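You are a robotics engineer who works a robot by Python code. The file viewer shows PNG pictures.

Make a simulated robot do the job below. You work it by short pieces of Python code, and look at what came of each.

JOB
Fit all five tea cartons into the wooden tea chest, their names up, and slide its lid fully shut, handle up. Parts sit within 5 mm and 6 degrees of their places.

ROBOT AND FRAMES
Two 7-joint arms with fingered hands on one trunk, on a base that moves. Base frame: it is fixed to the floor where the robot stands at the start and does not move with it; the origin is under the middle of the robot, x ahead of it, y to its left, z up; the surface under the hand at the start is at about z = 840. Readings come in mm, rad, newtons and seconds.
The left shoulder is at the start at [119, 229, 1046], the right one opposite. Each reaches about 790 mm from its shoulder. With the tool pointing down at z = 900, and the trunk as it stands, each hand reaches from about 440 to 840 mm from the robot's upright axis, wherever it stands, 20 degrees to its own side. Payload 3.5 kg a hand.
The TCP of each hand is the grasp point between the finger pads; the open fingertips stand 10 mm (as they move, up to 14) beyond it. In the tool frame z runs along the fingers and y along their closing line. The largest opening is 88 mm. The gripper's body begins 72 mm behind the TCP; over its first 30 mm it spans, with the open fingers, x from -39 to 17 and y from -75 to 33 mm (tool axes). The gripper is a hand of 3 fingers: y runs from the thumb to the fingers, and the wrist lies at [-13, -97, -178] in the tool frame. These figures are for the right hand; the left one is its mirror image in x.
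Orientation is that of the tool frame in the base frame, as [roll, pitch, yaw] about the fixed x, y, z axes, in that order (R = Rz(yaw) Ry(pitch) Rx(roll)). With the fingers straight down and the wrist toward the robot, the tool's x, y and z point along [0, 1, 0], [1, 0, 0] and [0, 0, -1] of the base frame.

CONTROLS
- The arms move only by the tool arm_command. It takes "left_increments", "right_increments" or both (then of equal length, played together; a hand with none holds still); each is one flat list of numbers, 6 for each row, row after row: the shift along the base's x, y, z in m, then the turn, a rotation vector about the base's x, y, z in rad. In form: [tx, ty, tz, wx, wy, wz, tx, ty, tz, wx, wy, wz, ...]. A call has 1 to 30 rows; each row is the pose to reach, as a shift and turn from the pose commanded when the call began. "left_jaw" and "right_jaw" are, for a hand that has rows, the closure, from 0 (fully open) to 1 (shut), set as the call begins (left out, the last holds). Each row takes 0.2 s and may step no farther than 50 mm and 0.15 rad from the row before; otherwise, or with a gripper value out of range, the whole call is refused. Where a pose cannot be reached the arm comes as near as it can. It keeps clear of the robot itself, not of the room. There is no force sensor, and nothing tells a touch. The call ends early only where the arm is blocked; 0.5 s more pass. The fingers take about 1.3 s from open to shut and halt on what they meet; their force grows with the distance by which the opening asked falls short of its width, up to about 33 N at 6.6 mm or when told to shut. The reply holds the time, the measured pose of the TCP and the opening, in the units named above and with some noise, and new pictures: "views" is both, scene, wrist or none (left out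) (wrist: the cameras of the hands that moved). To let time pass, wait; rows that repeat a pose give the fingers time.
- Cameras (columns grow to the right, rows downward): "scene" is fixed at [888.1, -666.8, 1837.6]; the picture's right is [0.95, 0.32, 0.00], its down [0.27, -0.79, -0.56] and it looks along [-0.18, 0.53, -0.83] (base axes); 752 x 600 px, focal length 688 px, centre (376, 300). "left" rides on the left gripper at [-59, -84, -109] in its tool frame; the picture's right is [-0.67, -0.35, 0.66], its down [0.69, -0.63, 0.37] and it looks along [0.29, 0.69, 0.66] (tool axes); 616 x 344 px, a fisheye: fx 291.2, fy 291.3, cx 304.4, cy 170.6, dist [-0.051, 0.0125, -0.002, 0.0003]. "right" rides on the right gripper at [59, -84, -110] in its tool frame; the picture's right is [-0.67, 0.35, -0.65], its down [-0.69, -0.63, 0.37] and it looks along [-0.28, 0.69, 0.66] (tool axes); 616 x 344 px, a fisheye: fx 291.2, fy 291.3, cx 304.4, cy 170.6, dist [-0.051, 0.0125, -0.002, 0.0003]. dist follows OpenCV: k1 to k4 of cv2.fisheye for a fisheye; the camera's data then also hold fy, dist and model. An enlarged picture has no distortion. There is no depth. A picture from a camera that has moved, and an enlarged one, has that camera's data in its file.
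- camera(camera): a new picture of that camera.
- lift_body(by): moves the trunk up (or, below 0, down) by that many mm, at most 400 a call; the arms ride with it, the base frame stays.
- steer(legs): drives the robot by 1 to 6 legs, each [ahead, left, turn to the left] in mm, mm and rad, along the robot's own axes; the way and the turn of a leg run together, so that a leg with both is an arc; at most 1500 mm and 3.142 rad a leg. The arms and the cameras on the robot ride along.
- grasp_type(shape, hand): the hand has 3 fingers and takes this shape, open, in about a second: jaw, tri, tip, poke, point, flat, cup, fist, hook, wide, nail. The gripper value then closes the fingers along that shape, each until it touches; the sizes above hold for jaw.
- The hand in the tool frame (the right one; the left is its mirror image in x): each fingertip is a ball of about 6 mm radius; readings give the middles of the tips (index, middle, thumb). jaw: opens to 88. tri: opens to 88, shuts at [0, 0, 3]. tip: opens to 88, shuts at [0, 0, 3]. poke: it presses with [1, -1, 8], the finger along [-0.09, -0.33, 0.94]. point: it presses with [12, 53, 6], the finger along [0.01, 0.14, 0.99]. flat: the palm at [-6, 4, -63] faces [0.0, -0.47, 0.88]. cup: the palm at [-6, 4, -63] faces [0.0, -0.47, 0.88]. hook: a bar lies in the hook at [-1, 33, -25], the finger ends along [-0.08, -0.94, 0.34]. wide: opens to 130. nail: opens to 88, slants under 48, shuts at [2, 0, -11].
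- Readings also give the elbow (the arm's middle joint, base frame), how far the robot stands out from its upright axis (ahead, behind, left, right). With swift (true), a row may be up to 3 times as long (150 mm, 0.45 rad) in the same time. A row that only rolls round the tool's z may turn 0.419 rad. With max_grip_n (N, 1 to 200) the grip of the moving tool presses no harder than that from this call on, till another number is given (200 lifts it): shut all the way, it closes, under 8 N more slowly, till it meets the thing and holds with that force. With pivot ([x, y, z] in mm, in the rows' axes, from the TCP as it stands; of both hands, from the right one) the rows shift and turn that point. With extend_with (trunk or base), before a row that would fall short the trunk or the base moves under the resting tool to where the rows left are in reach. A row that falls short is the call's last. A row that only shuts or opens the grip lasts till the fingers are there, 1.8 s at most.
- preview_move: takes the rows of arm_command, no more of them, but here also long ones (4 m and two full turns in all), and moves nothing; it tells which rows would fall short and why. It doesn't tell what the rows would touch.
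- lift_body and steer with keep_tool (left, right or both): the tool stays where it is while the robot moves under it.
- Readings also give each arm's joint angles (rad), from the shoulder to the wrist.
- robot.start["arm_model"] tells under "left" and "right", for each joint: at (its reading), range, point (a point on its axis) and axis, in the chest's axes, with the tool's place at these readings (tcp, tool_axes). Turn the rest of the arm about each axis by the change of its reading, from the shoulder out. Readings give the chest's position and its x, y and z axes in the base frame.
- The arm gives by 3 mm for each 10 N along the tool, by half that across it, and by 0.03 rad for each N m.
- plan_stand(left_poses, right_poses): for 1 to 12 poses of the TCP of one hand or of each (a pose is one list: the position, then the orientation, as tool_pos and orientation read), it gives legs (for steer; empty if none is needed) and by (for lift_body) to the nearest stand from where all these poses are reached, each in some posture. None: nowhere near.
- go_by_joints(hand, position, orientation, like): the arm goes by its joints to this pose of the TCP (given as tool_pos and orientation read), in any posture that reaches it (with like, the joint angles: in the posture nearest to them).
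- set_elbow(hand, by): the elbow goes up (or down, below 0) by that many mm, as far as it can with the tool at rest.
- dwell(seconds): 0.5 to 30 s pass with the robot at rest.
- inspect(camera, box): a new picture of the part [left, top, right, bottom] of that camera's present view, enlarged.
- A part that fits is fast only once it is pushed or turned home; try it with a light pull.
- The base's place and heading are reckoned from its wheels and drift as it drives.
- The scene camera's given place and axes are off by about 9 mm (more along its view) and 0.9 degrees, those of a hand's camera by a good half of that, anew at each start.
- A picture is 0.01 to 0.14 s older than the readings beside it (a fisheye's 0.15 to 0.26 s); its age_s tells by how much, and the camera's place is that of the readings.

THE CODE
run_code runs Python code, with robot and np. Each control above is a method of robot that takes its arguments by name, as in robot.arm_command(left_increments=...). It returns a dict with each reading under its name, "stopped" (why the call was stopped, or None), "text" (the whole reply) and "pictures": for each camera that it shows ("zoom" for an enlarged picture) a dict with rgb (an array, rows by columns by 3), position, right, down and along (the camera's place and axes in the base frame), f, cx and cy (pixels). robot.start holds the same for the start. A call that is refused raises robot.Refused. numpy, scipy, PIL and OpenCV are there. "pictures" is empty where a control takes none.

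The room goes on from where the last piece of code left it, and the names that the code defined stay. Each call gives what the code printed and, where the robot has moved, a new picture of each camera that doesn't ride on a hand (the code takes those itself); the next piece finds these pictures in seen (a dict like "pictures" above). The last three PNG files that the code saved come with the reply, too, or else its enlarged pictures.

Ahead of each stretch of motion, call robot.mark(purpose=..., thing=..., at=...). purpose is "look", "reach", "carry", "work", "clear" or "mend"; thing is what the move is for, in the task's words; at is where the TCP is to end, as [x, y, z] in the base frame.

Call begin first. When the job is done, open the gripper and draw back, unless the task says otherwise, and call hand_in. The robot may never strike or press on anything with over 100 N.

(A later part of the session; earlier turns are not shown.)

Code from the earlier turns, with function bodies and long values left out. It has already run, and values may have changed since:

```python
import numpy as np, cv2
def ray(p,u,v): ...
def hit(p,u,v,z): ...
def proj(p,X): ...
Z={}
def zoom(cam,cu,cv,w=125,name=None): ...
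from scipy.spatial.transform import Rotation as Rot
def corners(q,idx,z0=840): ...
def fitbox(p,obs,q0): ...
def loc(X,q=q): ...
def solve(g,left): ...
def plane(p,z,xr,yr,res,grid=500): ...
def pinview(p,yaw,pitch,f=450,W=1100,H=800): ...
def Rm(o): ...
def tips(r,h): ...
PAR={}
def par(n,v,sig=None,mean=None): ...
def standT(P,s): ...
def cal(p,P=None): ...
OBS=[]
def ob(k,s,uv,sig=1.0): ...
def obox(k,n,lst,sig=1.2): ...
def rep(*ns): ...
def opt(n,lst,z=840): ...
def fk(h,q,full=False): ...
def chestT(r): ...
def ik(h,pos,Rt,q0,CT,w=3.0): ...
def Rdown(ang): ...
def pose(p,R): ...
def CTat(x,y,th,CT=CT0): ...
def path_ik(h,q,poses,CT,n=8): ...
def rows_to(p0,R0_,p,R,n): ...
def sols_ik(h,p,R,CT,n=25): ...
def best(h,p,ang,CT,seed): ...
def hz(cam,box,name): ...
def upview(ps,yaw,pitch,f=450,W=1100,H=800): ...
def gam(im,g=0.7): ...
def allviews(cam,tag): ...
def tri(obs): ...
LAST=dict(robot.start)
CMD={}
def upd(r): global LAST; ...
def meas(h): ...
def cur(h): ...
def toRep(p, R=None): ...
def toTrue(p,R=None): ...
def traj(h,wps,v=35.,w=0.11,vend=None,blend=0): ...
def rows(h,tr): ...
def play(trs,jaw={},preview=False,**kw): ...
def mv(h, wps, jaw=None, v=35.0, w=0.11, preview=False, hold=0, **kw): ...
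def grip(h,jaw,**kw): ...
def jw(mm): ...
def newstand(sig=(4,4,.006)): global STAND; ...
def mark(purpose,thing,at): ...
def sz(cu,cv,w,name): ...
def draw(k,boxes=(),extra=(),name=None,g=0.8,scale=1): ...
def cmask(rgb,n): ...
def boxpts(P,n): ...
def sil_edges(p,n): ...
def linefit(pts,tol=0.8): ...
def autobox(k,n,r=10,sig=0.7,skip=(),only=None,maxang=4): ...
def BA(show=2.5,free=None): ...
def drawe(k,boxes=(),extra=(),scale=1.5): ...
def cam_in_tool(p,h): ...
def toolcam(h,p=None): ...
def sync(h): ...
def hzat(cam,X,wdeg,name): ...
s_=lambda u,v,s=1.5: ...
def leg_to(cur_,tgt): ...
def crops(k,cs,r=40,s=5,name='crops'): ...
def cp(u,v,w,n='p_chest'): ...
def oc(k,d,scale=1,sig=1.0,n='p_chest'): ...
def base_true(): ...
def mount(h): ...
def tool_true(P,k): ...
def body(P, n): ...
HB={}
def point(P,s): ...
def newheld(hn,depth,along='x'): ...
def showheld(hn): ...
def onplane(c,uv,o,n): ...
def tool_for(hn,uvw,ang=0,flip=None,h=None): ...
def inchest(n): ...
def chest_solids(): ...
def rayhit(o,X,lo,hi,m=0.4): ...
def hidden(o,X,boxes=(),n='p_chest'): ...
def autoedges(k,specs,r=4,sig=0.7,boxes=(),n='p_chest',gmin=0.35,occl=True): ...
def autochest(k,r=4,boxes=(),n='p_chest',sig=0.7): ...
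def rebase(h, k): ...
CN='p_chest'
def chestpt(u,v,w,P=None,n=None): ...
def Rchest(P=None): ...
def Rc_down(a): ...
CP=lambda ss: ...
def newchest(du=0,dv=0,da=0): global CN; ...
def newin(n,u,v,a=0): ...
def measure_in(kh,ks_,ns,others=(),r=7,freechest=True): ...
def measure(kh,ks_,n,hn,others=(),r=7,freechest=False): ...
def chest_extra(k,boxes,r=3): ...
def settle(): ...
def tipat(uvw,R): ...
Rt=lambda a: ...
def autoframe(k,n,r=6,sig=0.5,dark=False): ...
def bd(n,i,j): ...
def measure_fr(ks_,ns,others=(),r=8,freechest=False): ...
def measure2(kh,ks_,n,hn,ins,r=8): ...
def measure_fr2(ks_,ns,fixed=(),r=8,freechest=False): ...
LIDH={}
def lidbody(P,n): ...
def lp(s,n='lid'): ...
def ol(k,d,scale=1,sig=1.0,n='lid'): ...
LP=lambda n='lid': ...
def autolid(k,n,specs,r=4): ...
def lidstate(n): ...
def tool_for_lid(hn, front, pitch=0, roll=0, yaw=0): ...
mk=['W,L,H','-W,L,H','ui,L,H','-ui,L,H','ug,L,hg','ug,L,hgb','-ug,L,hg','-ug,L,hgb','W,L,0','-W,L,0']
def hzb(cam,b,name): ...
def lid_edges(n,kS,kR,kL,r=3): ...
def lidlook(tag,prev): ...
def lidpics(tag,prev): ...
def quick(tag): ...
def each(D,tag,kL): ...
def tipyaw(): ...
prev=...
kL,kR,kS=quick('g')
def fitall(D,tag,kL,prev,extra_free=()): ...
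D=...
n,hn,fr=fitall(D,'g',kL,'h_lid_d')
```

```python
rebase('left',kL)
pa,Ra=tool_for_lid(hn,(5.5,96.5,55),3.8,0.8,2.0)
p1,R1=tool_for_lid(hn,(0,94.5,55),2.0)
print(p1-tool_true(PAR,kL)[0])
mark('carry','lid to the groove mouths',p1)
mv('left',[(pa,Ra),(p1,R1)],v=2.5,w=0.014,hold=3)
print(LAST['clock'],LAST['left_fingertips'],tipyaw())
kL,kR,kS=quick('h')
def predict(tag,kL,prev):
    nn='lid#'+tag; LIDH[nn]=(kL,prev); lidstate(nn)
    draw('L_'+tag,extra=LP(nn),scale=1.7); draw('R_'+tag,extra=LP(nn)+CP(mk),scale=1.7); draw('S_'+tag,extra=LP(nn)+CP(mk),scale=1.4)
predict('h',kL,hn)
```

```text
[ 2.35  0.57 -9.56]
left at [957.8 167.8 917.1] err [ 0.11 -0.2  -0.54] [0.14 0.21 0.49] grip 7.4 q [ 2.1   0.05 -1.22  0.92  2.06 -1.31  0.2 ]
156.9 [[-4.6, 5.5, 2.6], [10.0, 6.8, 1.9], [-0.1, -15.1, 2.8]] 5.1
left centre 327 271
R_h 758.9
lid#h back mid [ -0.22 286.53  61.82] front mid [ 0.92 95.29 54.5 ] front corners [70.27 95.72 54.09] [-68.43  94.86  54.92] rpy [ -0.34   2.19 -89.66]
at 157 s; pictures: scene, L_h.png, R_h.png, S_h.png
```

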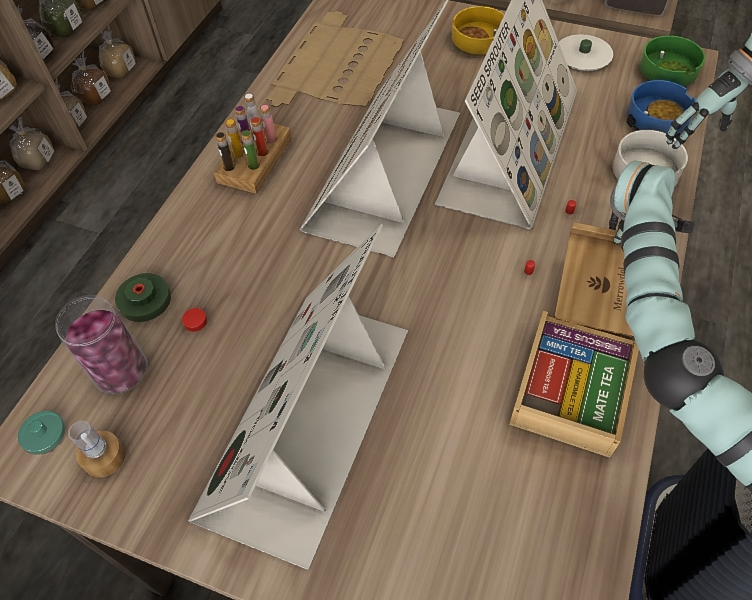

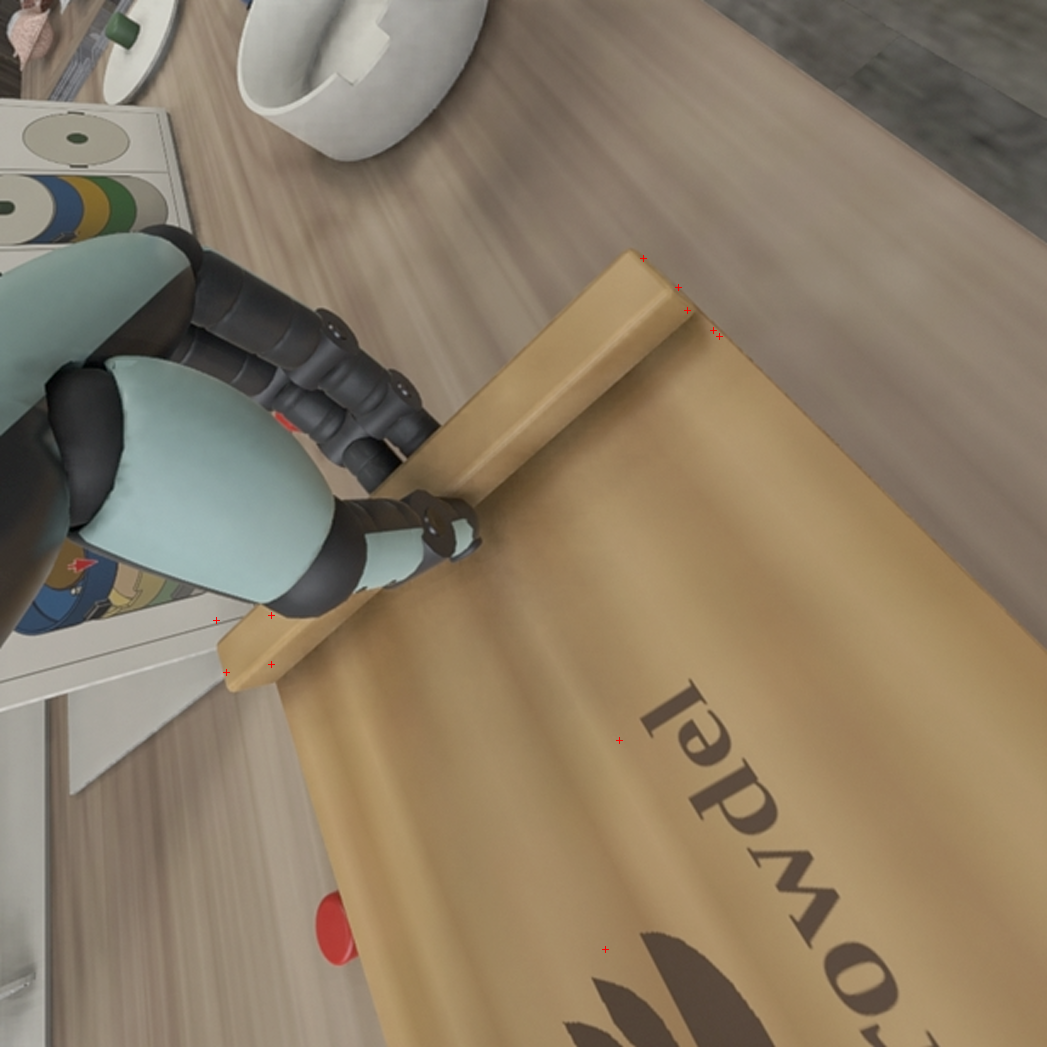

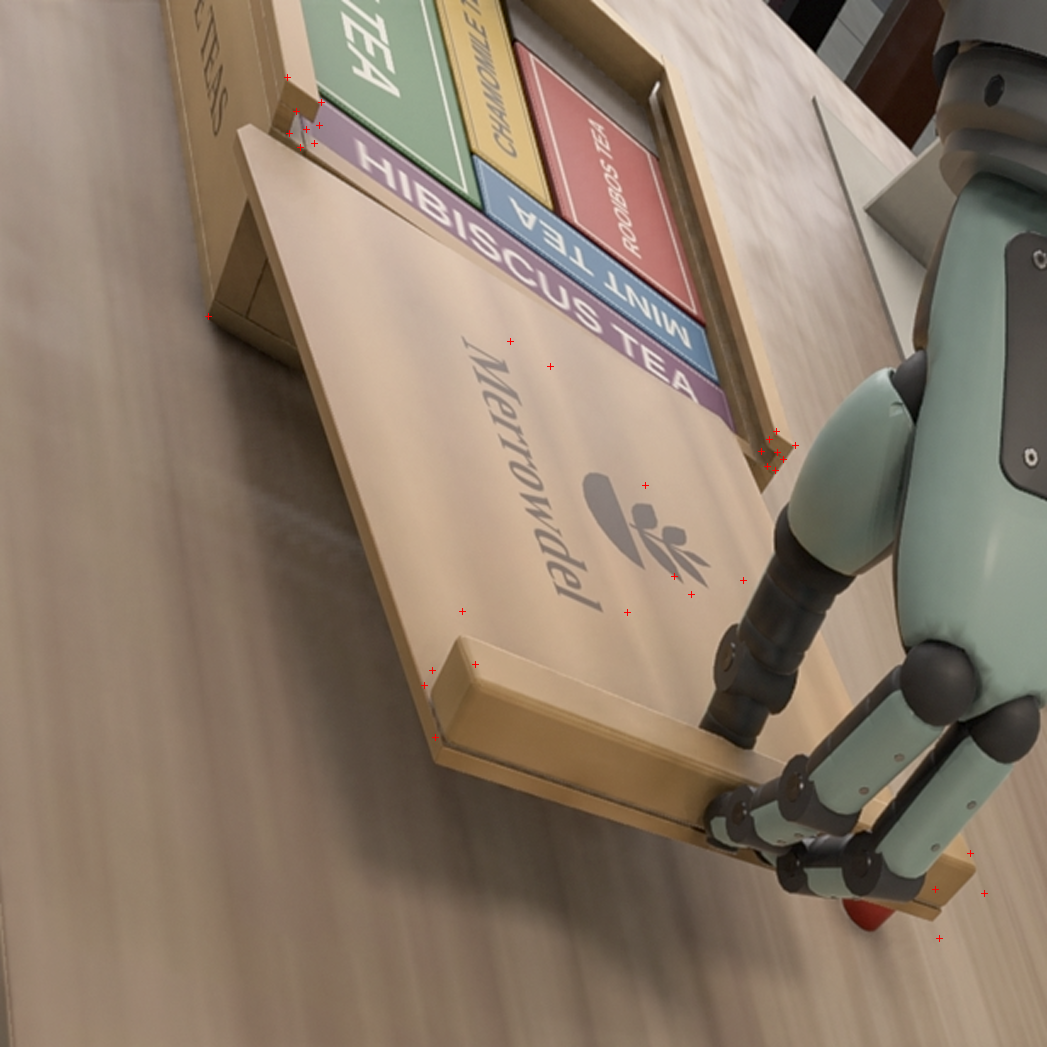

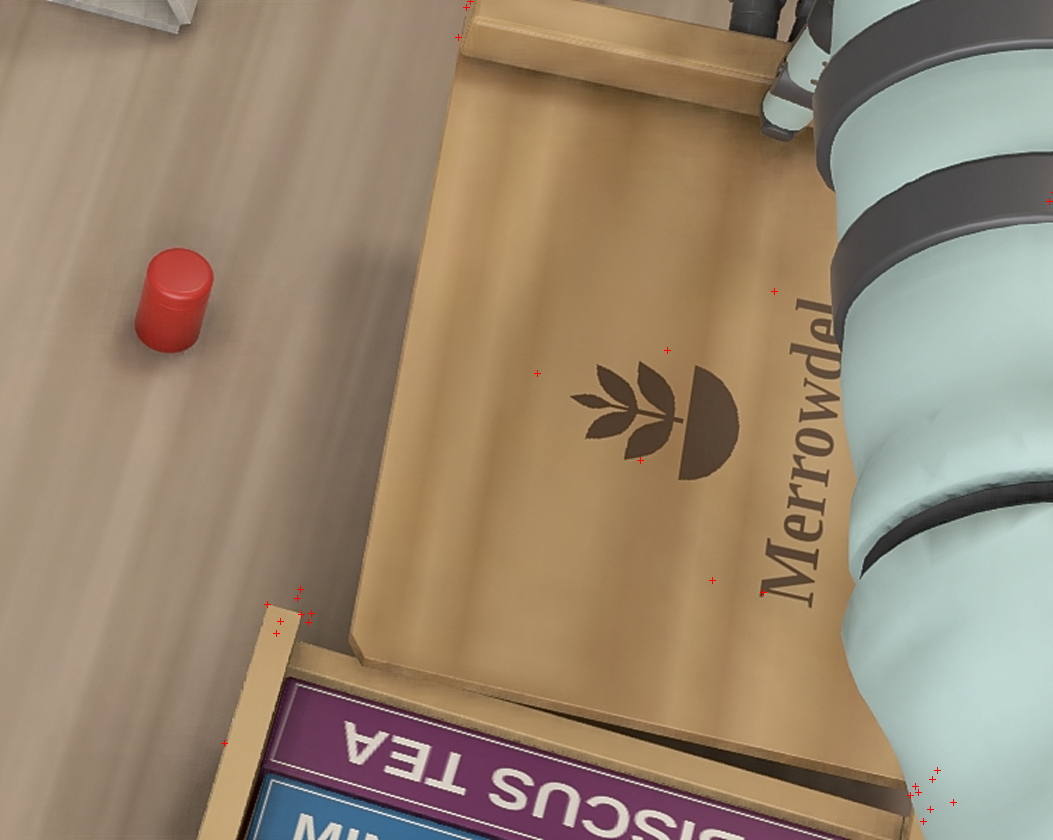

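```python
D={kS:({'A':(695,366),'B':(679,479),'C':(570,396),'D':(796,299),'E':(760,596),'F':(813,607),'L-cx,-W,T':(351,634),'L,cy-W,T':(364,656),'bt,-W,T':(461,55)},1.4),
kL:({'D':(640,719),'A':(641,933),'0,W,bh':(632,249),'bt,W,T':(696,310),'bt,-W,bh':(230,692),'0,-W,bh':(216,646),'bt,-W,T':(275,684)},1.7),
kR:({'F':(460,337),'D':(603,611),'A':(645,569),'C':(710,573),'0,W,0':(436,763),'bt,W,bh':(461,635),'0,-W,0':(933,921),'L-cx,W,T':(238,131),'L,W-cy,T':(251,125)},1.7)}
oc(kR,{'W,L,0':(210,315),'-W,L,H':(794,447),'W,L,H':(285,78),'ui,L,H':(319,101)},1.7,1.5,n=CN)
OBS[:]=[o for o in OBS if not(o[0] in('R_g','R_f','R_e') and o[1][0]=='fn' and o[1][2].endswith(':C'))]
n,hn,fr=fitall(D,'h',kL,'h_lid_g')
draw(kL,extra=LP(n),scale=1.7); draw(kR,extra=LP(n)+CP(mk),scale=1.7); draw(kS,extra=LP(n)+CP(mk),scale=1.4)
```

```text
rms 0.64 n 29
rms 0.64 n 29
h_lid_h [ 3.35  4.24 15.55] [-9.26 -1.86  1.06] +- [0.32 0.22 0.51] [0.23 0.26 0.16]
lid#h back mid [  0.36 286.64  61.66] front mid [15.53 96.27 49.02] front corners [ 84.65 101.85  48.  ] [-53.59  90.7   50.04] rpy [ -0.84   3.79 -85.44]
[array([0.15, 0.86, 0.23]), array([-0.46,  0.38,  0.51])]
at 157 s; pictures: L_h.png, R_h.png, S_h.png
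```

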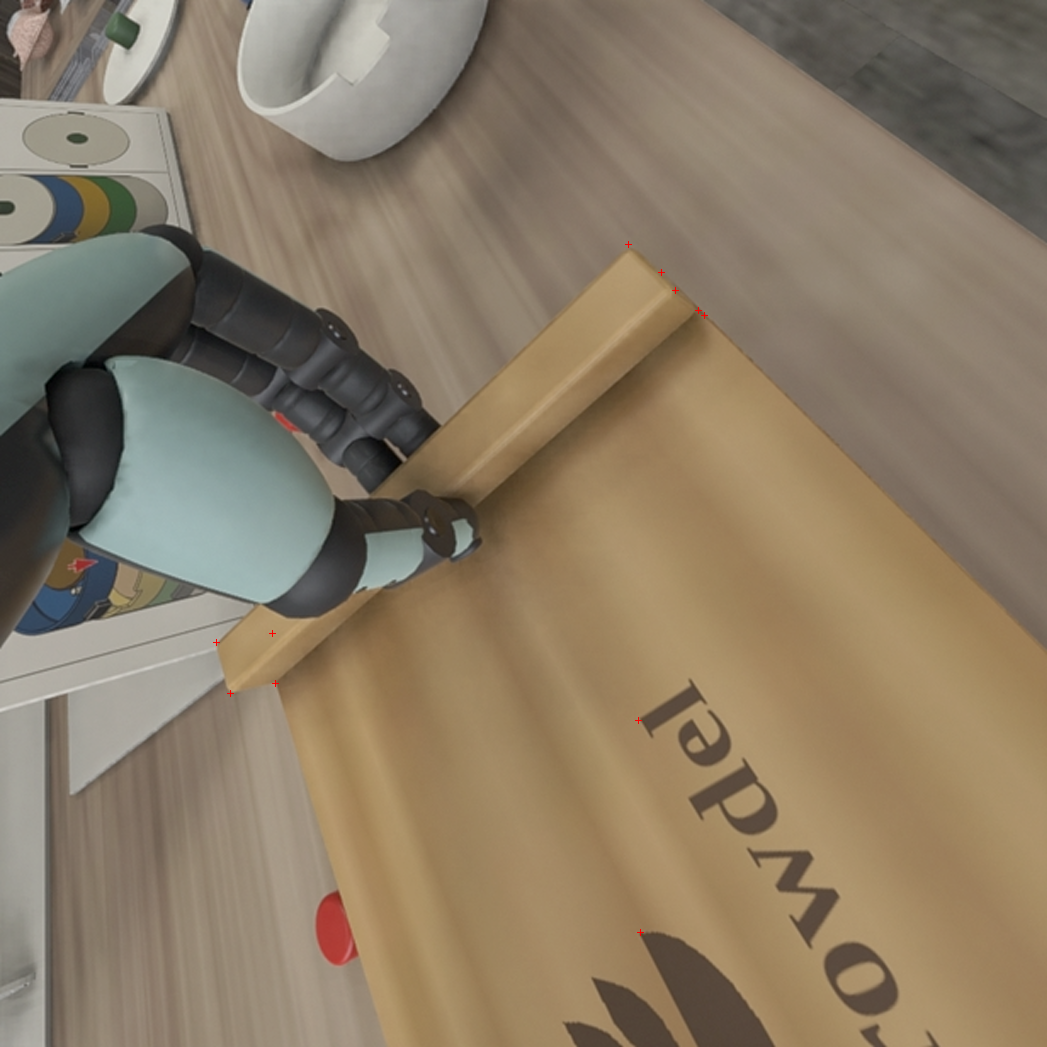

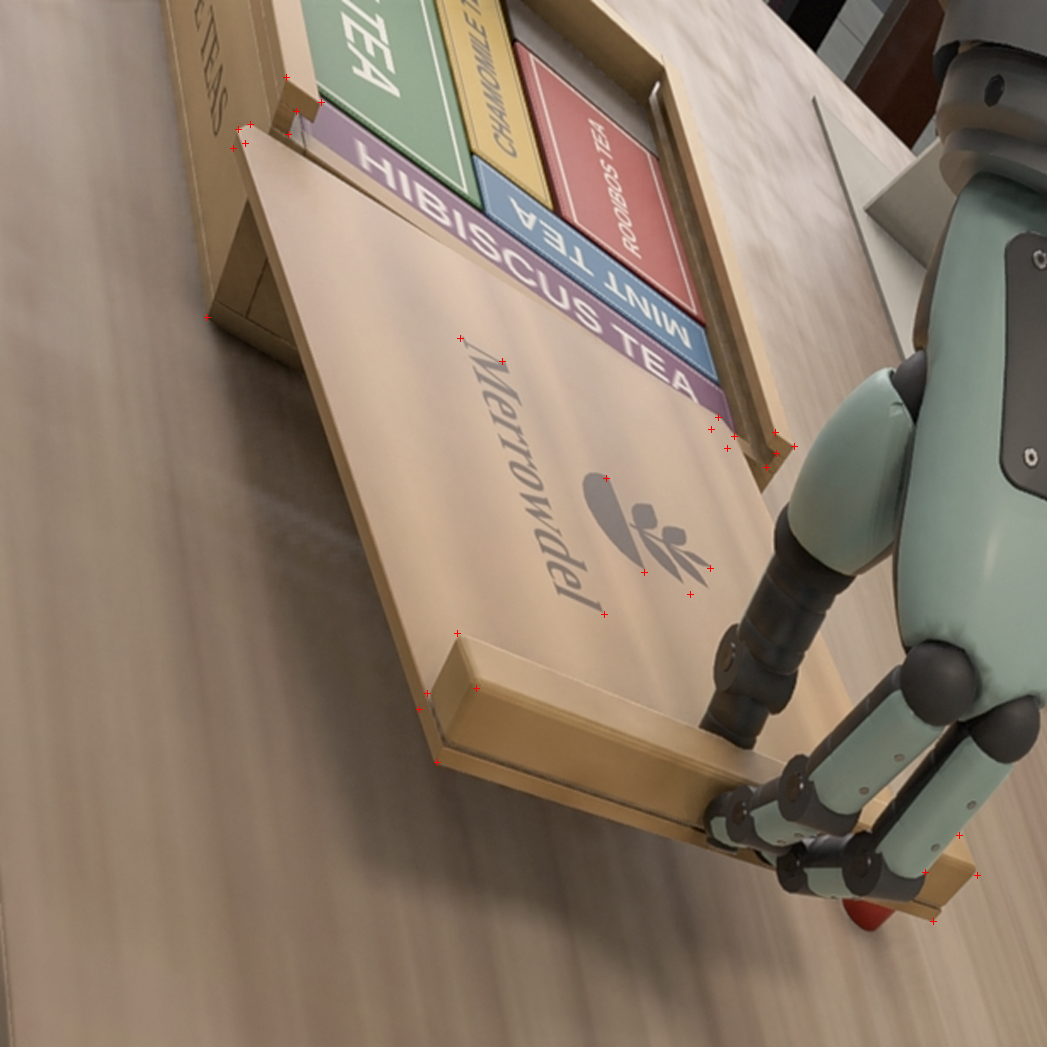

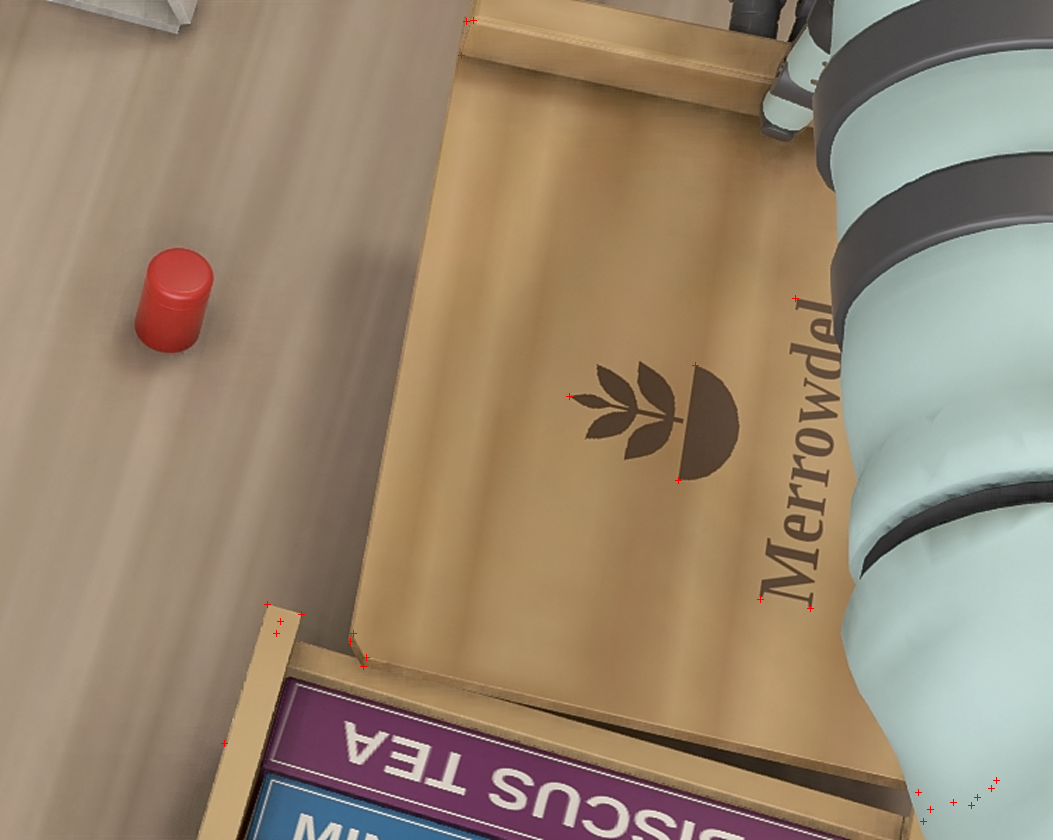

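```python
rebase('left',kL)
pa,Ra=tool_for_lid(hn,(10,93.0,51.5),3.2,0.5,3.0)
p1,R1=tool_for_lid(hn,(-1,90.0,51.5),2.5,0.4,-0.3)
print(pa-tool_true(PAR,kL)[0],p1-tool_true(PAR,kL)[0])
mark('carry','lid to the groove mouths',p1)
mv('left',[(pa,Ra),(p1,R1)],v=2.0,w=0.014,hold=3)
print(LAST['clock'],LAST['left_fingertips'],tipyaw())
kL,kR,kS=quick('i')
predict('i',kL,hn)
```

```text
[-0.93 -2.75  0.64] [-1.16 -5.4  -1.67]
left at [957.  160.8 916.1] err [-0.18 -2.4   0.22] [ 0.01  0.05 -0.01] grip 6.6 q [ 2.09  0.02 -1.17  0.85  2.13 -1.39  0.09]
159.2 [[-4.7, 5.9, 3.3], [10.0, 6.8, 1.9], [0.1, -13.9, 3.1]] 3.5
left centre 331 269
R_i 758.9
lid#i back mid [ -1.2  280.26  59.81] front mid [-2.29 89.06 51.49] front corners [67.06 88.65 51.73] [-71.64  89.46  51.24] rpy [  0.2    2.49 -90.33]
at 159 s; pictures: scene, L_i.png, R_i.png, S_i.png
```

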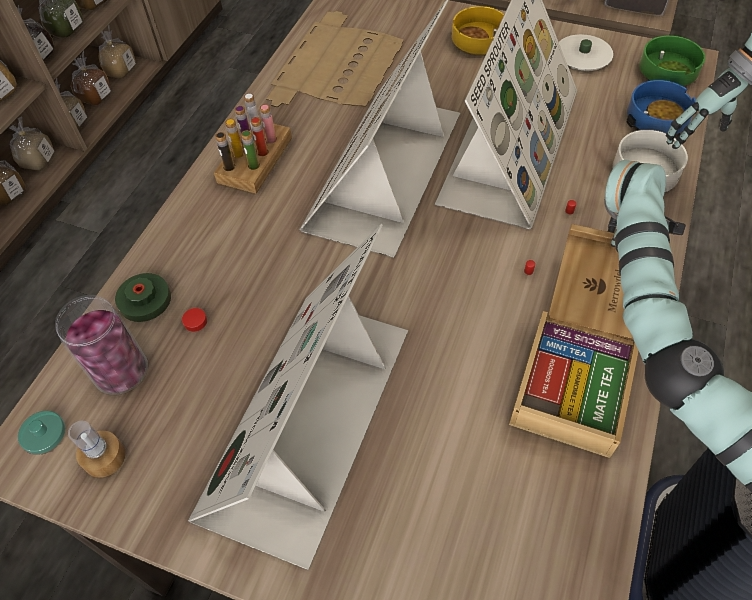

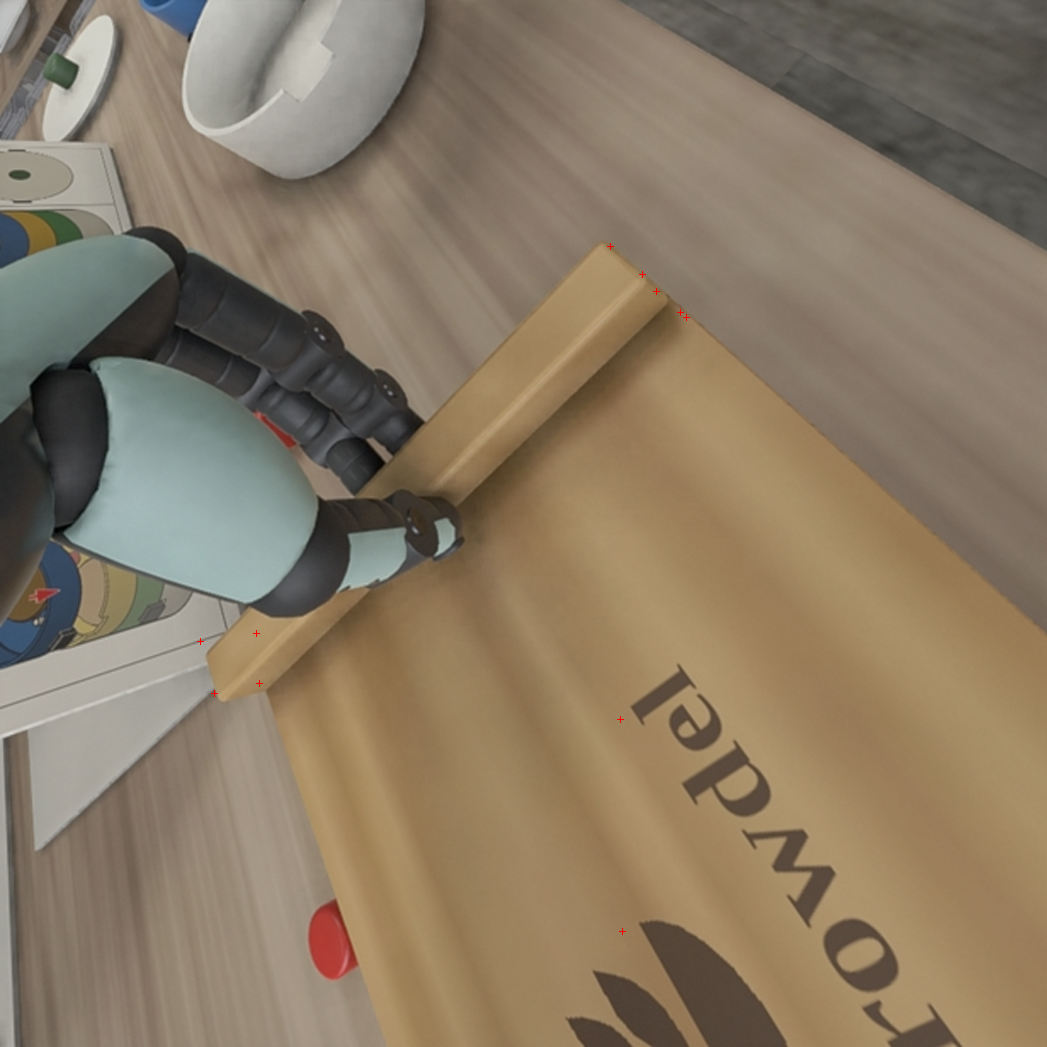

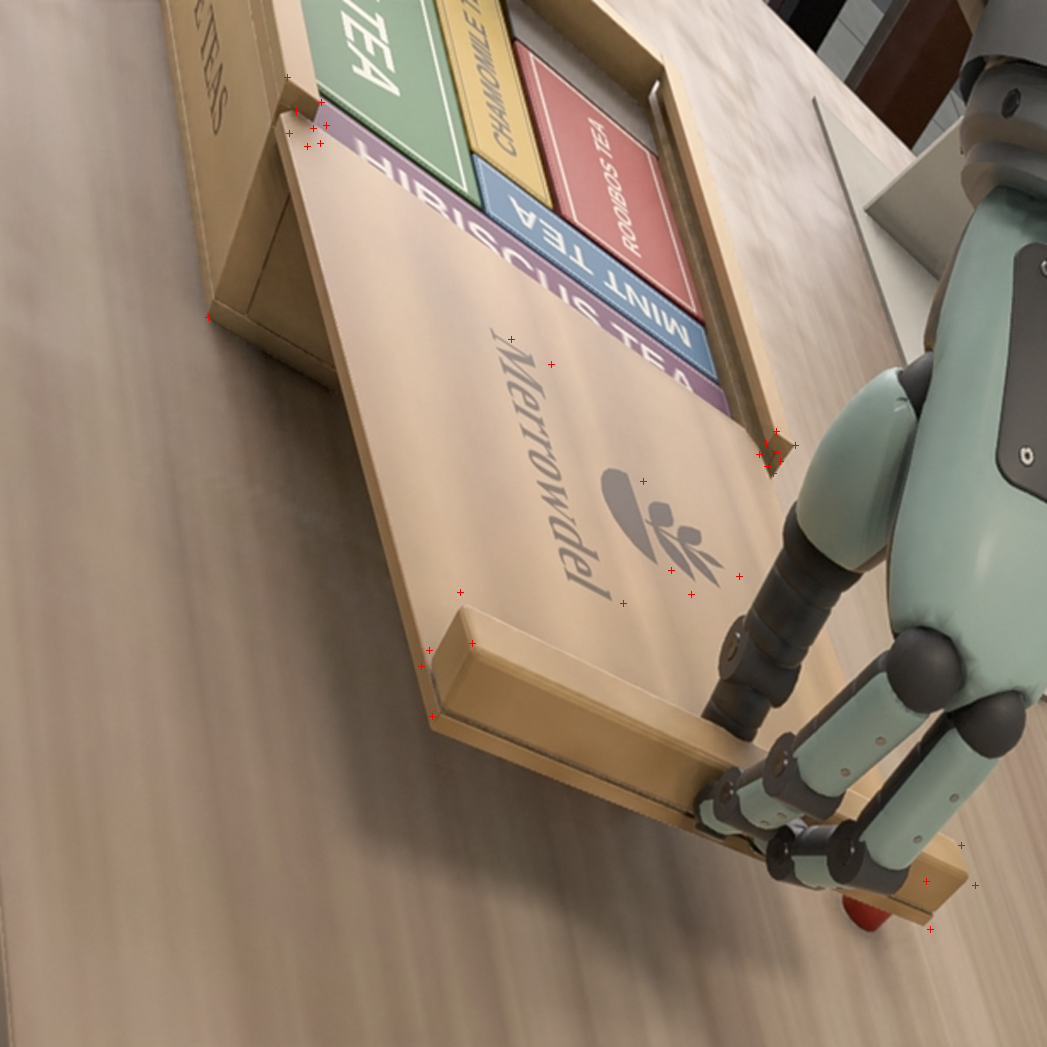

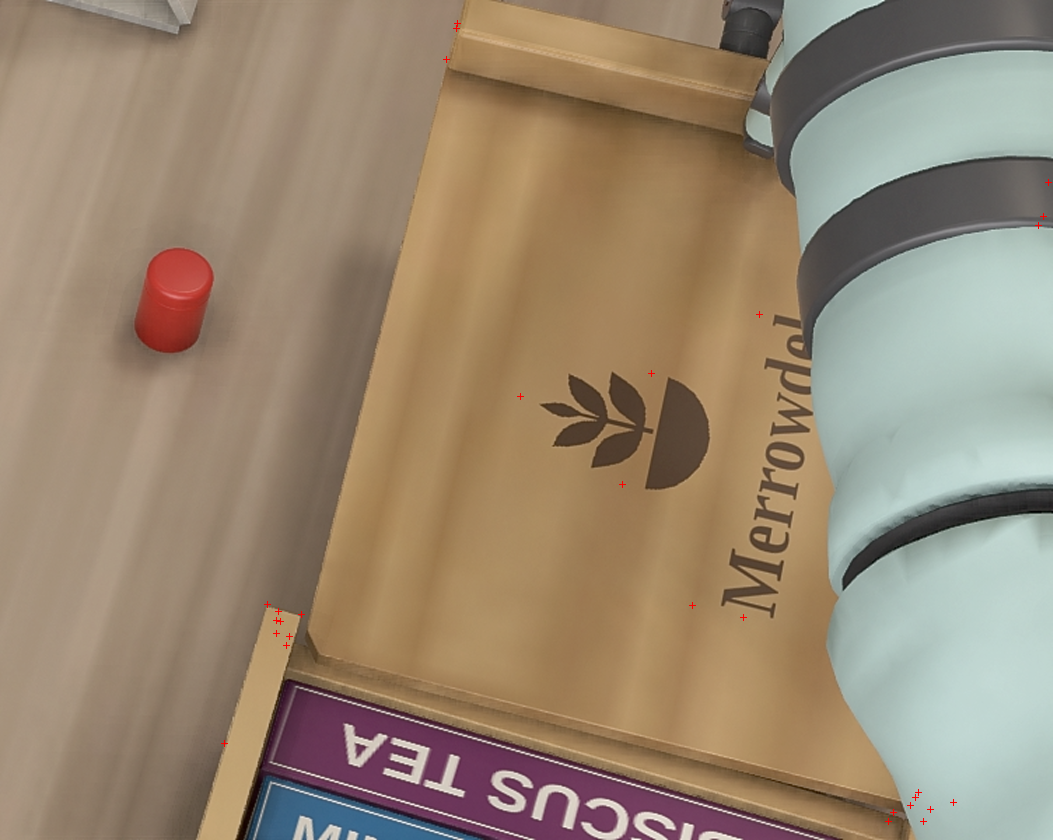

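```python
D={kS:({'A':(668,378),'B':(646,488),'C':(540,404),'D':(775,315),'E':(722,604),'F':(775,617),'L-cx,-W,T':(309,631),'L,cy-W,T':(319,654),'bt,-W,T':(449,68)},1.4),
kL:({'D':(631,707),'A':(640,924),'0,W,bh':(604,242),'bt,W,T':(669,302),'bt,-W,bh':(221,702),'0,-W,bh':(206,655),'bt,-W,T':(266,692)},1.7),
kR:({'F':(488,329),'D':(612,600),'A':(657,563),'C':(723,569),'0,W,0':(432,728),'bt,W,bh':(464,606),'0,-W,0':(925,926),'L-cx,W,T':(283,115)},1.7)}
oc(kR,{'W,L,0':(209,314),'-W,L,H':(794,447),'W,L,H':(284,76),'ui,L,H':(318,99)},1.7,1.5,n=CN)
n,hn,fr=fitall(D,'i',kL,'h_lid_h')
def mouths(tag):
    hzat('right',chestpt(72,92,52),12,'Ma_'+tag); sz(548,318,40,'Mb_'+tag)
    for k in ('Ma_'+tag,'Mb_'+tag): draw(k,scale=1.5)
mouths('i')
sz(612,345,60,'Mc_i'); draw('Mc_i',scale=1.3)
```

```text
rms 0.64 n 28
rms 0.64 n 28
h_lid_i [ 3.48  4.38 16.07] [-9.16 -2.34 -1.23] +- [0.32 0.22 0.51] [0.23 0.26 0.16]
lid#i back mid [ -0.57 281.05  59.55] front mid [ 5.83 89.95 51.24] front corners [75.14 92.24 52.02] [-63.48  87.66  50.46] rpy [  0.65   2.49 -88.08]
[array([0.01, 1.48, 0.51]), array([-0.5 ,  0.21,  0.25])]
right centre 205 -45
Traceback (most recent call last):
  File "code119", line 9, in <module>
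    mouths('i')
    ~~~~~~^^^^^
  File "code119", line 7, in mouths
    hzat('right',chestpt(72,92,52),12,'Ma_'+tag); sz(548,318,40,'Mb_'+tag)
    ~~~~^^^^^^^^^^^^^^^^^^^^^^^^^^^^^^^^^^^^^^^^
  File "code34", line 8, in hzat
    p=hz(cam,b,name); p['pose']='e_%s_%d'%(cam,int(LAST['clock']*10))
  File "code19", line 3, in hz
    r=robot.inspect(camera=cam,box=[int(b) for b in box]); p=r['pictures']['zoom']; p['cam']=cam; p['stand']=STAND; Z[name]=p; return p
Refused: -14 is not a number from 0 to 344
at 159 s; pictures: none, as the robot has not moved
```

```python
hzb('right',[150,0,260,4],'Rb_i'); print(proj(cal(Z['Rb_i']),chestpt(74,92,53)))
crops('R_i',[(176,68),(450,262)],r=36,s=8,name='crops')
sz(548,322,40,'Mb_i'); draw('Mb_i',scale=1.2)
sz(612,340,60,'Mc_i'); draw('Mc_i',scale=1.2)
```

```text
Rb_i 1156.1
[[262.8  -34.54]]
crop origin 140 32 scale 8
crop origin 414 226 scale 8
at 159 s; pictures: crops.png, Mb_i.png, Mc_i.png
```

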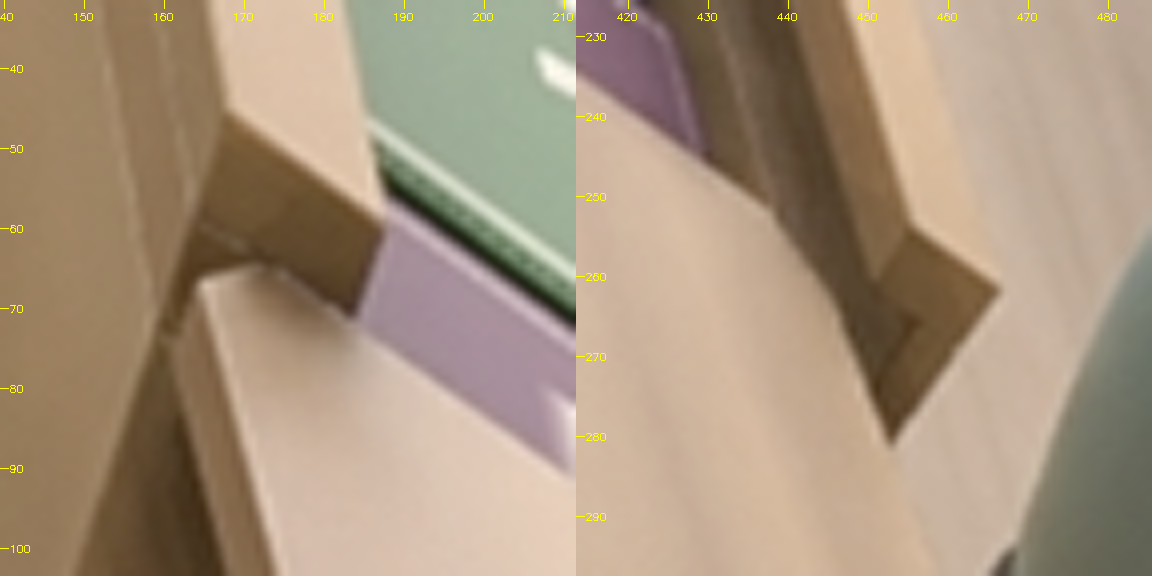

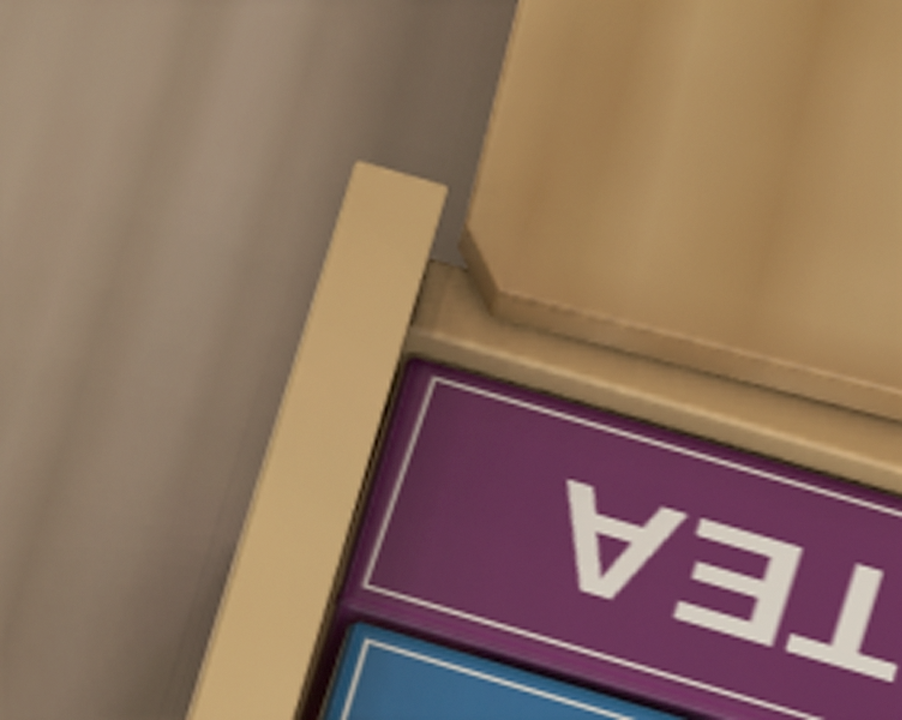

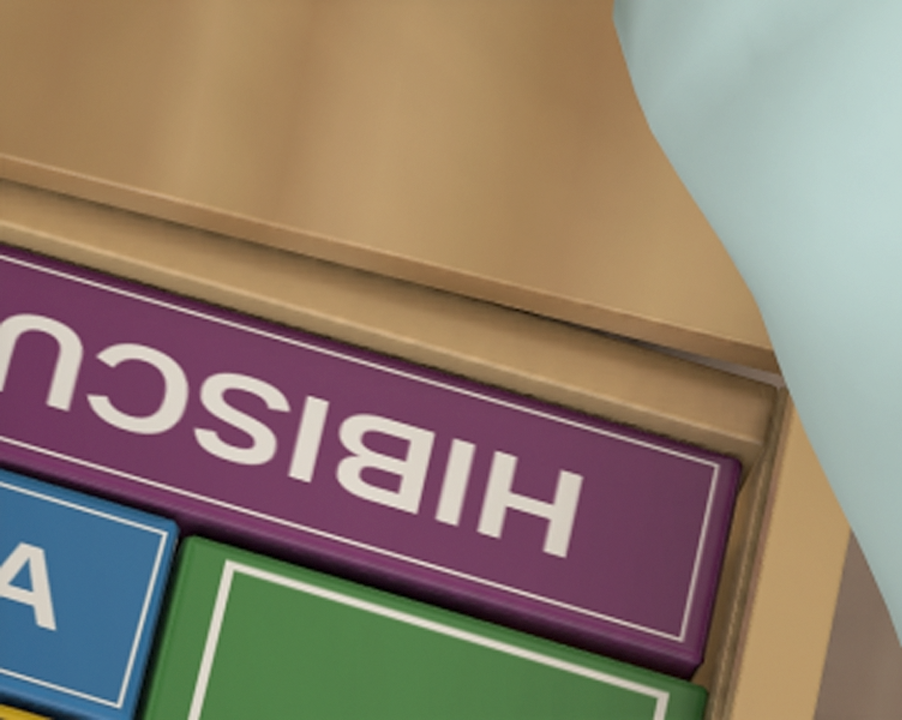

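```python
rebase('left',kL)
PAR['h_tmp']=PAR[hn].copy(); PAR['h_tmp'][5]=0.0; HB['h_tmp']=HB['h_lid']
p1,R1=tool_for_lid('h_tmp',(0,91.2,50.0),2.7,0.0,0.0)
p0,R0=tool_true(PAR,kL); print(p1-p0,np.degrees(Rot.from_matrix(R1@R0.T).as_rotvec()))
mark('carry','lid to the groove mouths',p1)
mv('left',[(p1,R1)],v=2.0,w=0.01,hold=3)
print(LAST['clock'],LAST['left_fingertips'],tipyaw())
kL,kR,kS=quick('j')
predict('j',kL,'h_tmp')
```

```text
[ 0.8   1.18 -0.59] [ 0.25  0.68 -0.66]
left at [957.  162.3 915.5] err [-0.64 -1.82 -0.  ] [-0.61 -0.39  0.36] grip 6.6 q [ 2.09  0.02 -1.17  0.85  2.13 -1.39  0.08]
160.5 [[-4.7, 5.9, 3.3], [10.0, 6.8, 1.9], [0.1, -13.9, 3.1]] 3.5
left centre 331 268
R_j 758.9
lid#j back mid [ -0.9  281.04  59.72] front mid [ 0.28 89.81 52.01] front corners [69.63 90.22 52.51] [-69.07  89.41  51.5 ] rpy [  0.42   2.31 -89.65]
at 161 s; pictures: scene, L_j.png, R_j.png, S_j.png
```

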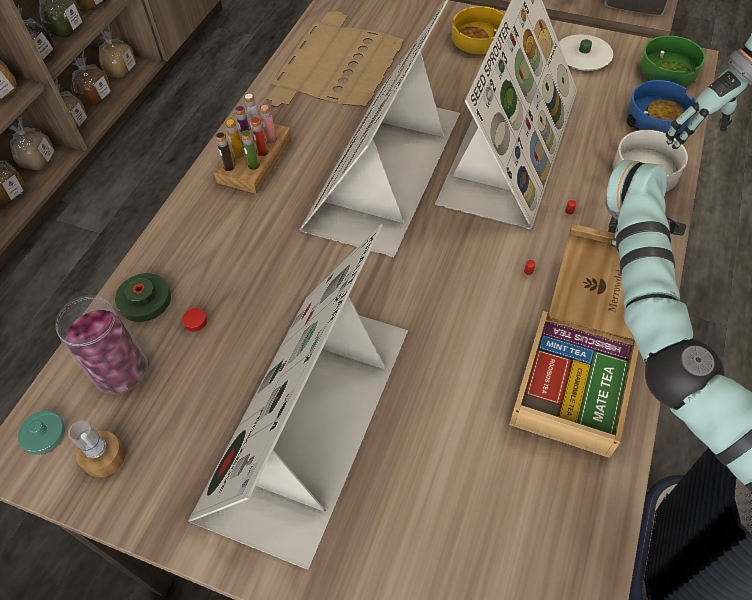

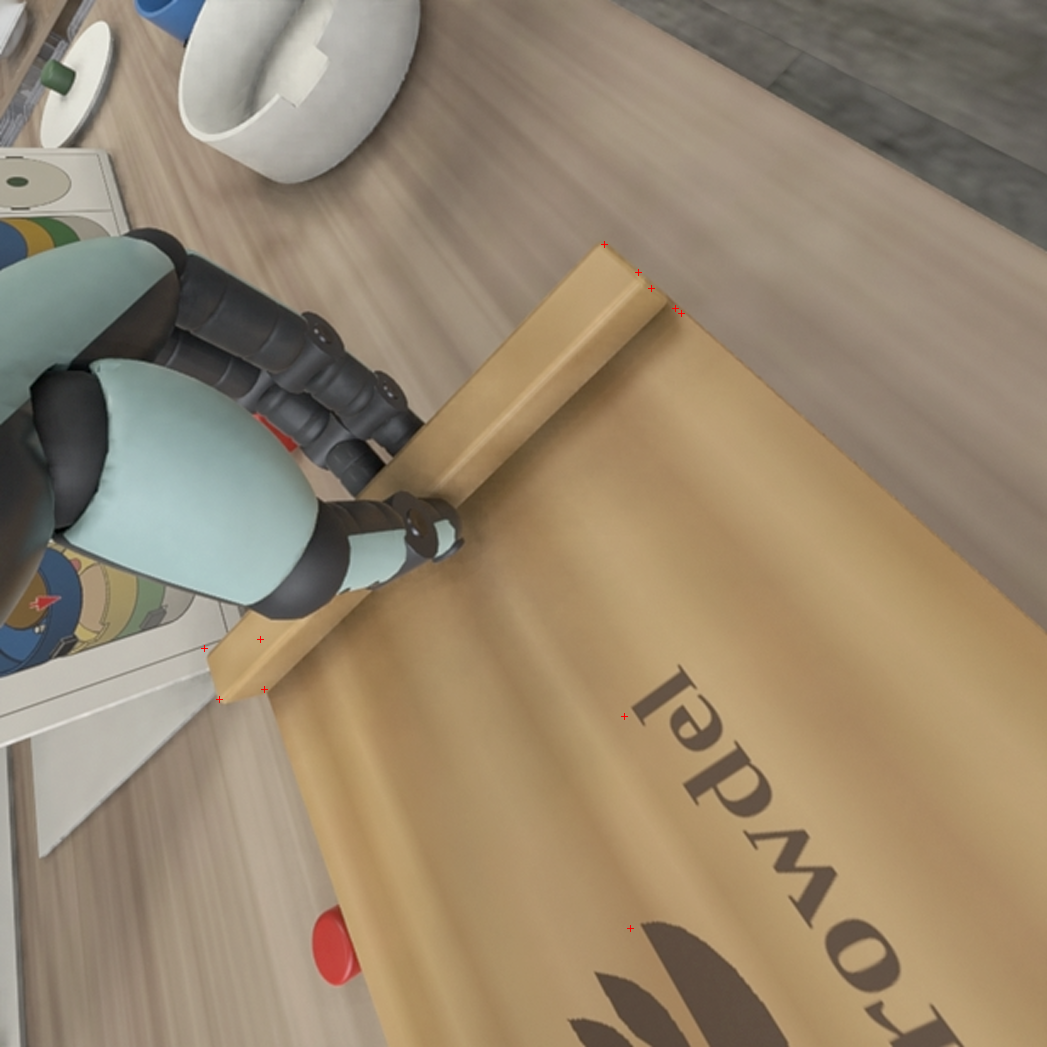

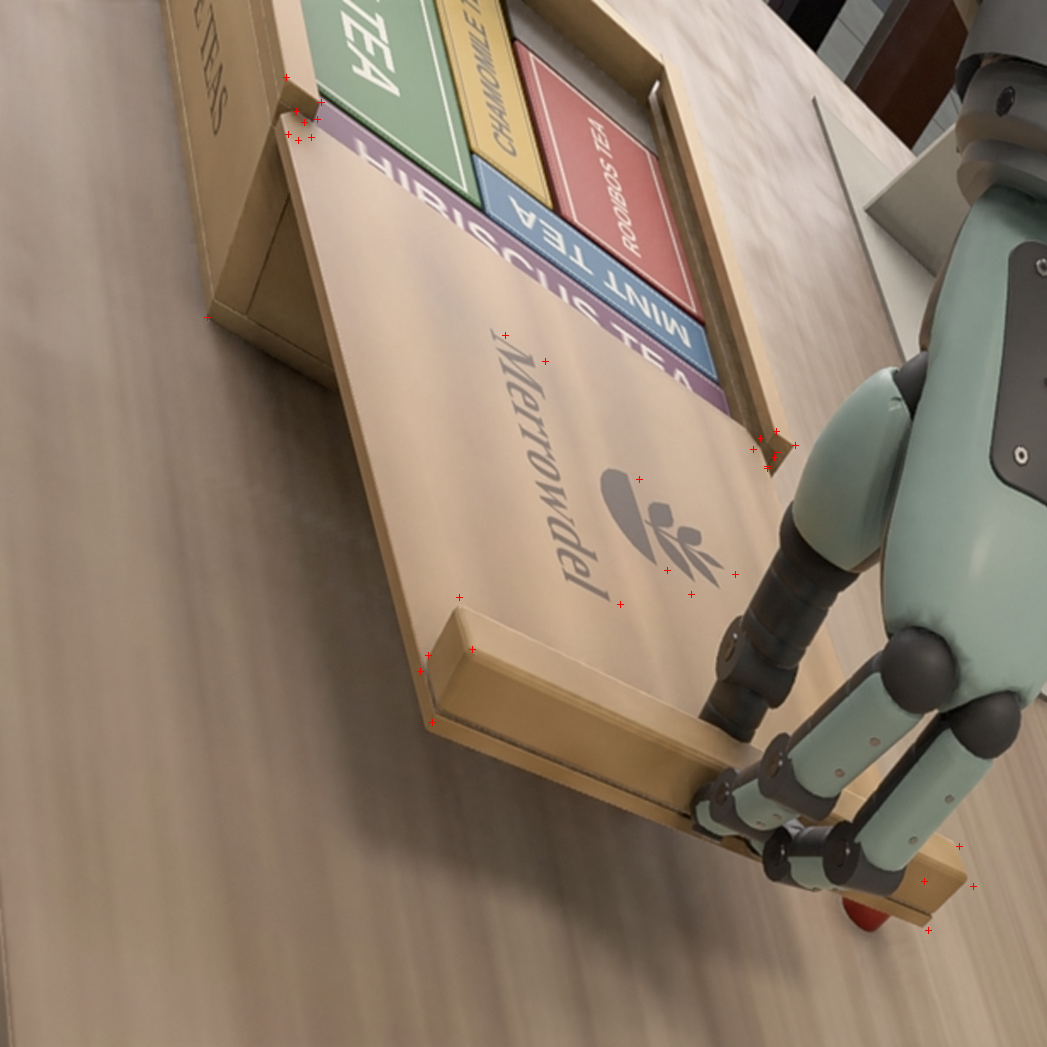

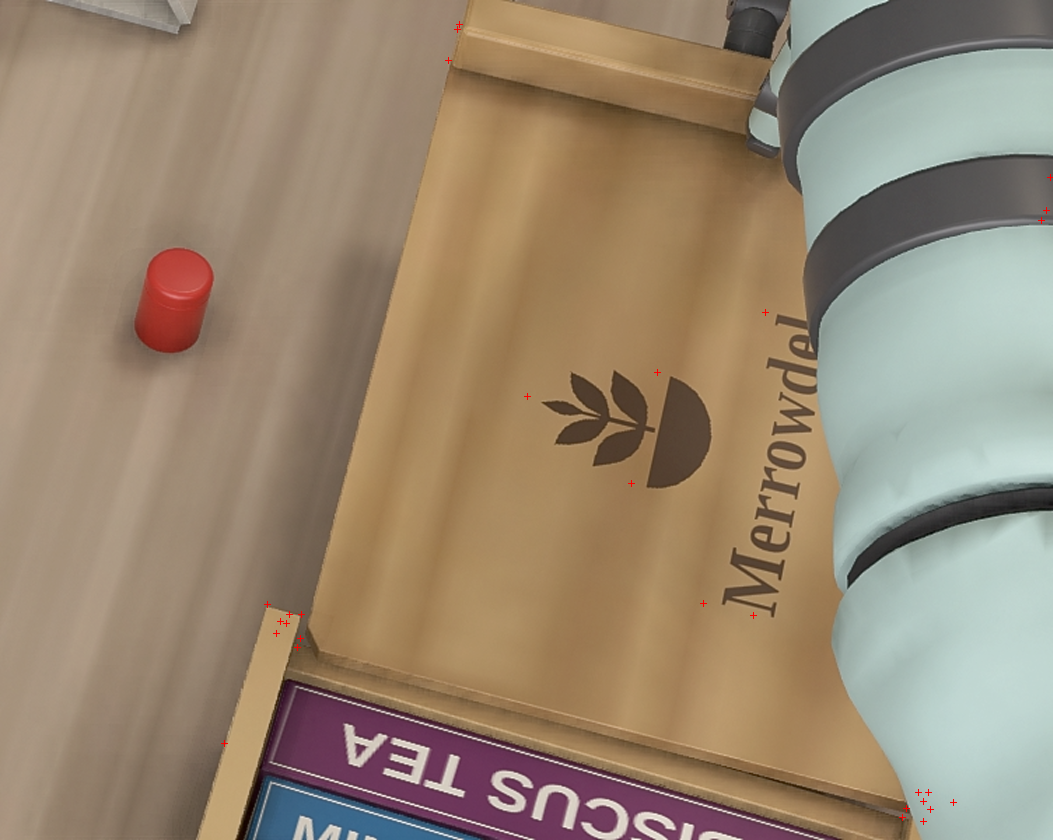

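```python
D={kS:({'A':(670,376),'B':(647,487),'C':(542,402),'D':(778,314),'E':(723,603),'F':(776,615),'L-cx,-W,T':(309,628),'L,cy-W,T':(319,651),'bt,-W,T':(454,66)},1.4),
kL:({'D':(631,708),'A':(641,925),'0,W,bh':(603,243),'bt,W,T':(668,302),'bt,-W,bh':(223,704),'0,-W,bh':(208,657),'bt,-W,T':(268,694)},1.7),
kR:({'F':(488,330),'D':(609,602),'A':(656,564),'C':(722,570),'0,W,0':(427,730),'bt,W,bh':(460,607),'0,-W,0':(923,927),'L-cx,W,T':(282,116)},1.7)}
oc(kR,{'W,L,0':(209,314),'-W,L,H':(794,447),'W,L,H':(284,76),'ui,L,H':(318,99)},1.7,1.5,n=CN)
n,hn,fr=fitall(D,'j',kL,'h_lid_i')
p0,R0=tool_true(PAR,kL); pc,Rc_=toTrue(*CMD['left']); print('cmd-fit',pc-p0,np.degrees(Rot.from_matrix(Rc_@R0.T).as_rotvec()))
```

```text
rms 0.66 n 28
rms 0.66 n 28
h_lid_j [ 3.49  4.42 16.28] [-9.22 -2.48 -1.38] +- [0.32 0.23 0.51] [0.23 0.26 0.16]
lid#j back mid [  0.25 281.64  59.45] front mid [ 5.76 90.51 51.27] front corners [75.08 92.48 51.98] [-63.56  88.54  50.56] rpy [  0.59   2.45 -88.35]
[array([0.31, 1.34, 0.24]), array([-0.46,  0.1 ,  0.7 ])]
cmd-fit [-0.11  0.64 -0.7 ] [ 0.35  0.49 -0.25]
at 161 s; pictures: none, as the robot has not moved
```

```python
def nudge(du=0,dv=0,dw=0,roll=0,pitch=0,yaw=0,base=None):  # about the TCP; lid roll about -v, pitch (nose down) about +u, yaw about w
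    p,R=base or toTrue(*cur('left')); Rc=Rchest()
    return p+Rc@[du,dv,dw], Rot.from_rotvec(Rc@np.radians([pitch,-roll,yaw])).as_matrix()@R
a=nudge(-0.5,0.4,0,-0.5,0.2,-0.2); b=nudge(-3,0.3,0,-0.5,0.2,-1.2)
mark('carry','lid to the groove mouths',b[0])
mv('left',[a,b],v=1.2,w=0.007,hold=2)
print(LAST['clock'],LAST['left_fingertips'],tipyaw())
kL,kR,kS=quick('k')
PAR[Z[kL]['pose']]=PAR[Z['L_j']['pose']].copy()
predict('k',kL,hn)
```

```text
left at [954.3 163.1 914.9] err [-0.39 -1.66 -0.6 ] [-0.38 -0.16  0.18] grip 7.3 q [ 2.09  0.01 -1.16  0.83  2.12 -1.39  0.04]
162.1 [[-4.7, 5.9, 3.3], [8.9, 7.5, 1.4], [0.4, -15.1, 2.6]] 6.7
left centre 332 267
R_k 758.9
lid#k back mid [ -2.97 282.14  58.82] front mid [-2.4  90.97 49.62] front corners [66.95 91.19 49.41] [-71.75  90.76  49.83] rpy [ -0.17   2.75 -89.83]
at 162 s; pictures: scene, L_k.png, R_k.png, S_k.png
```

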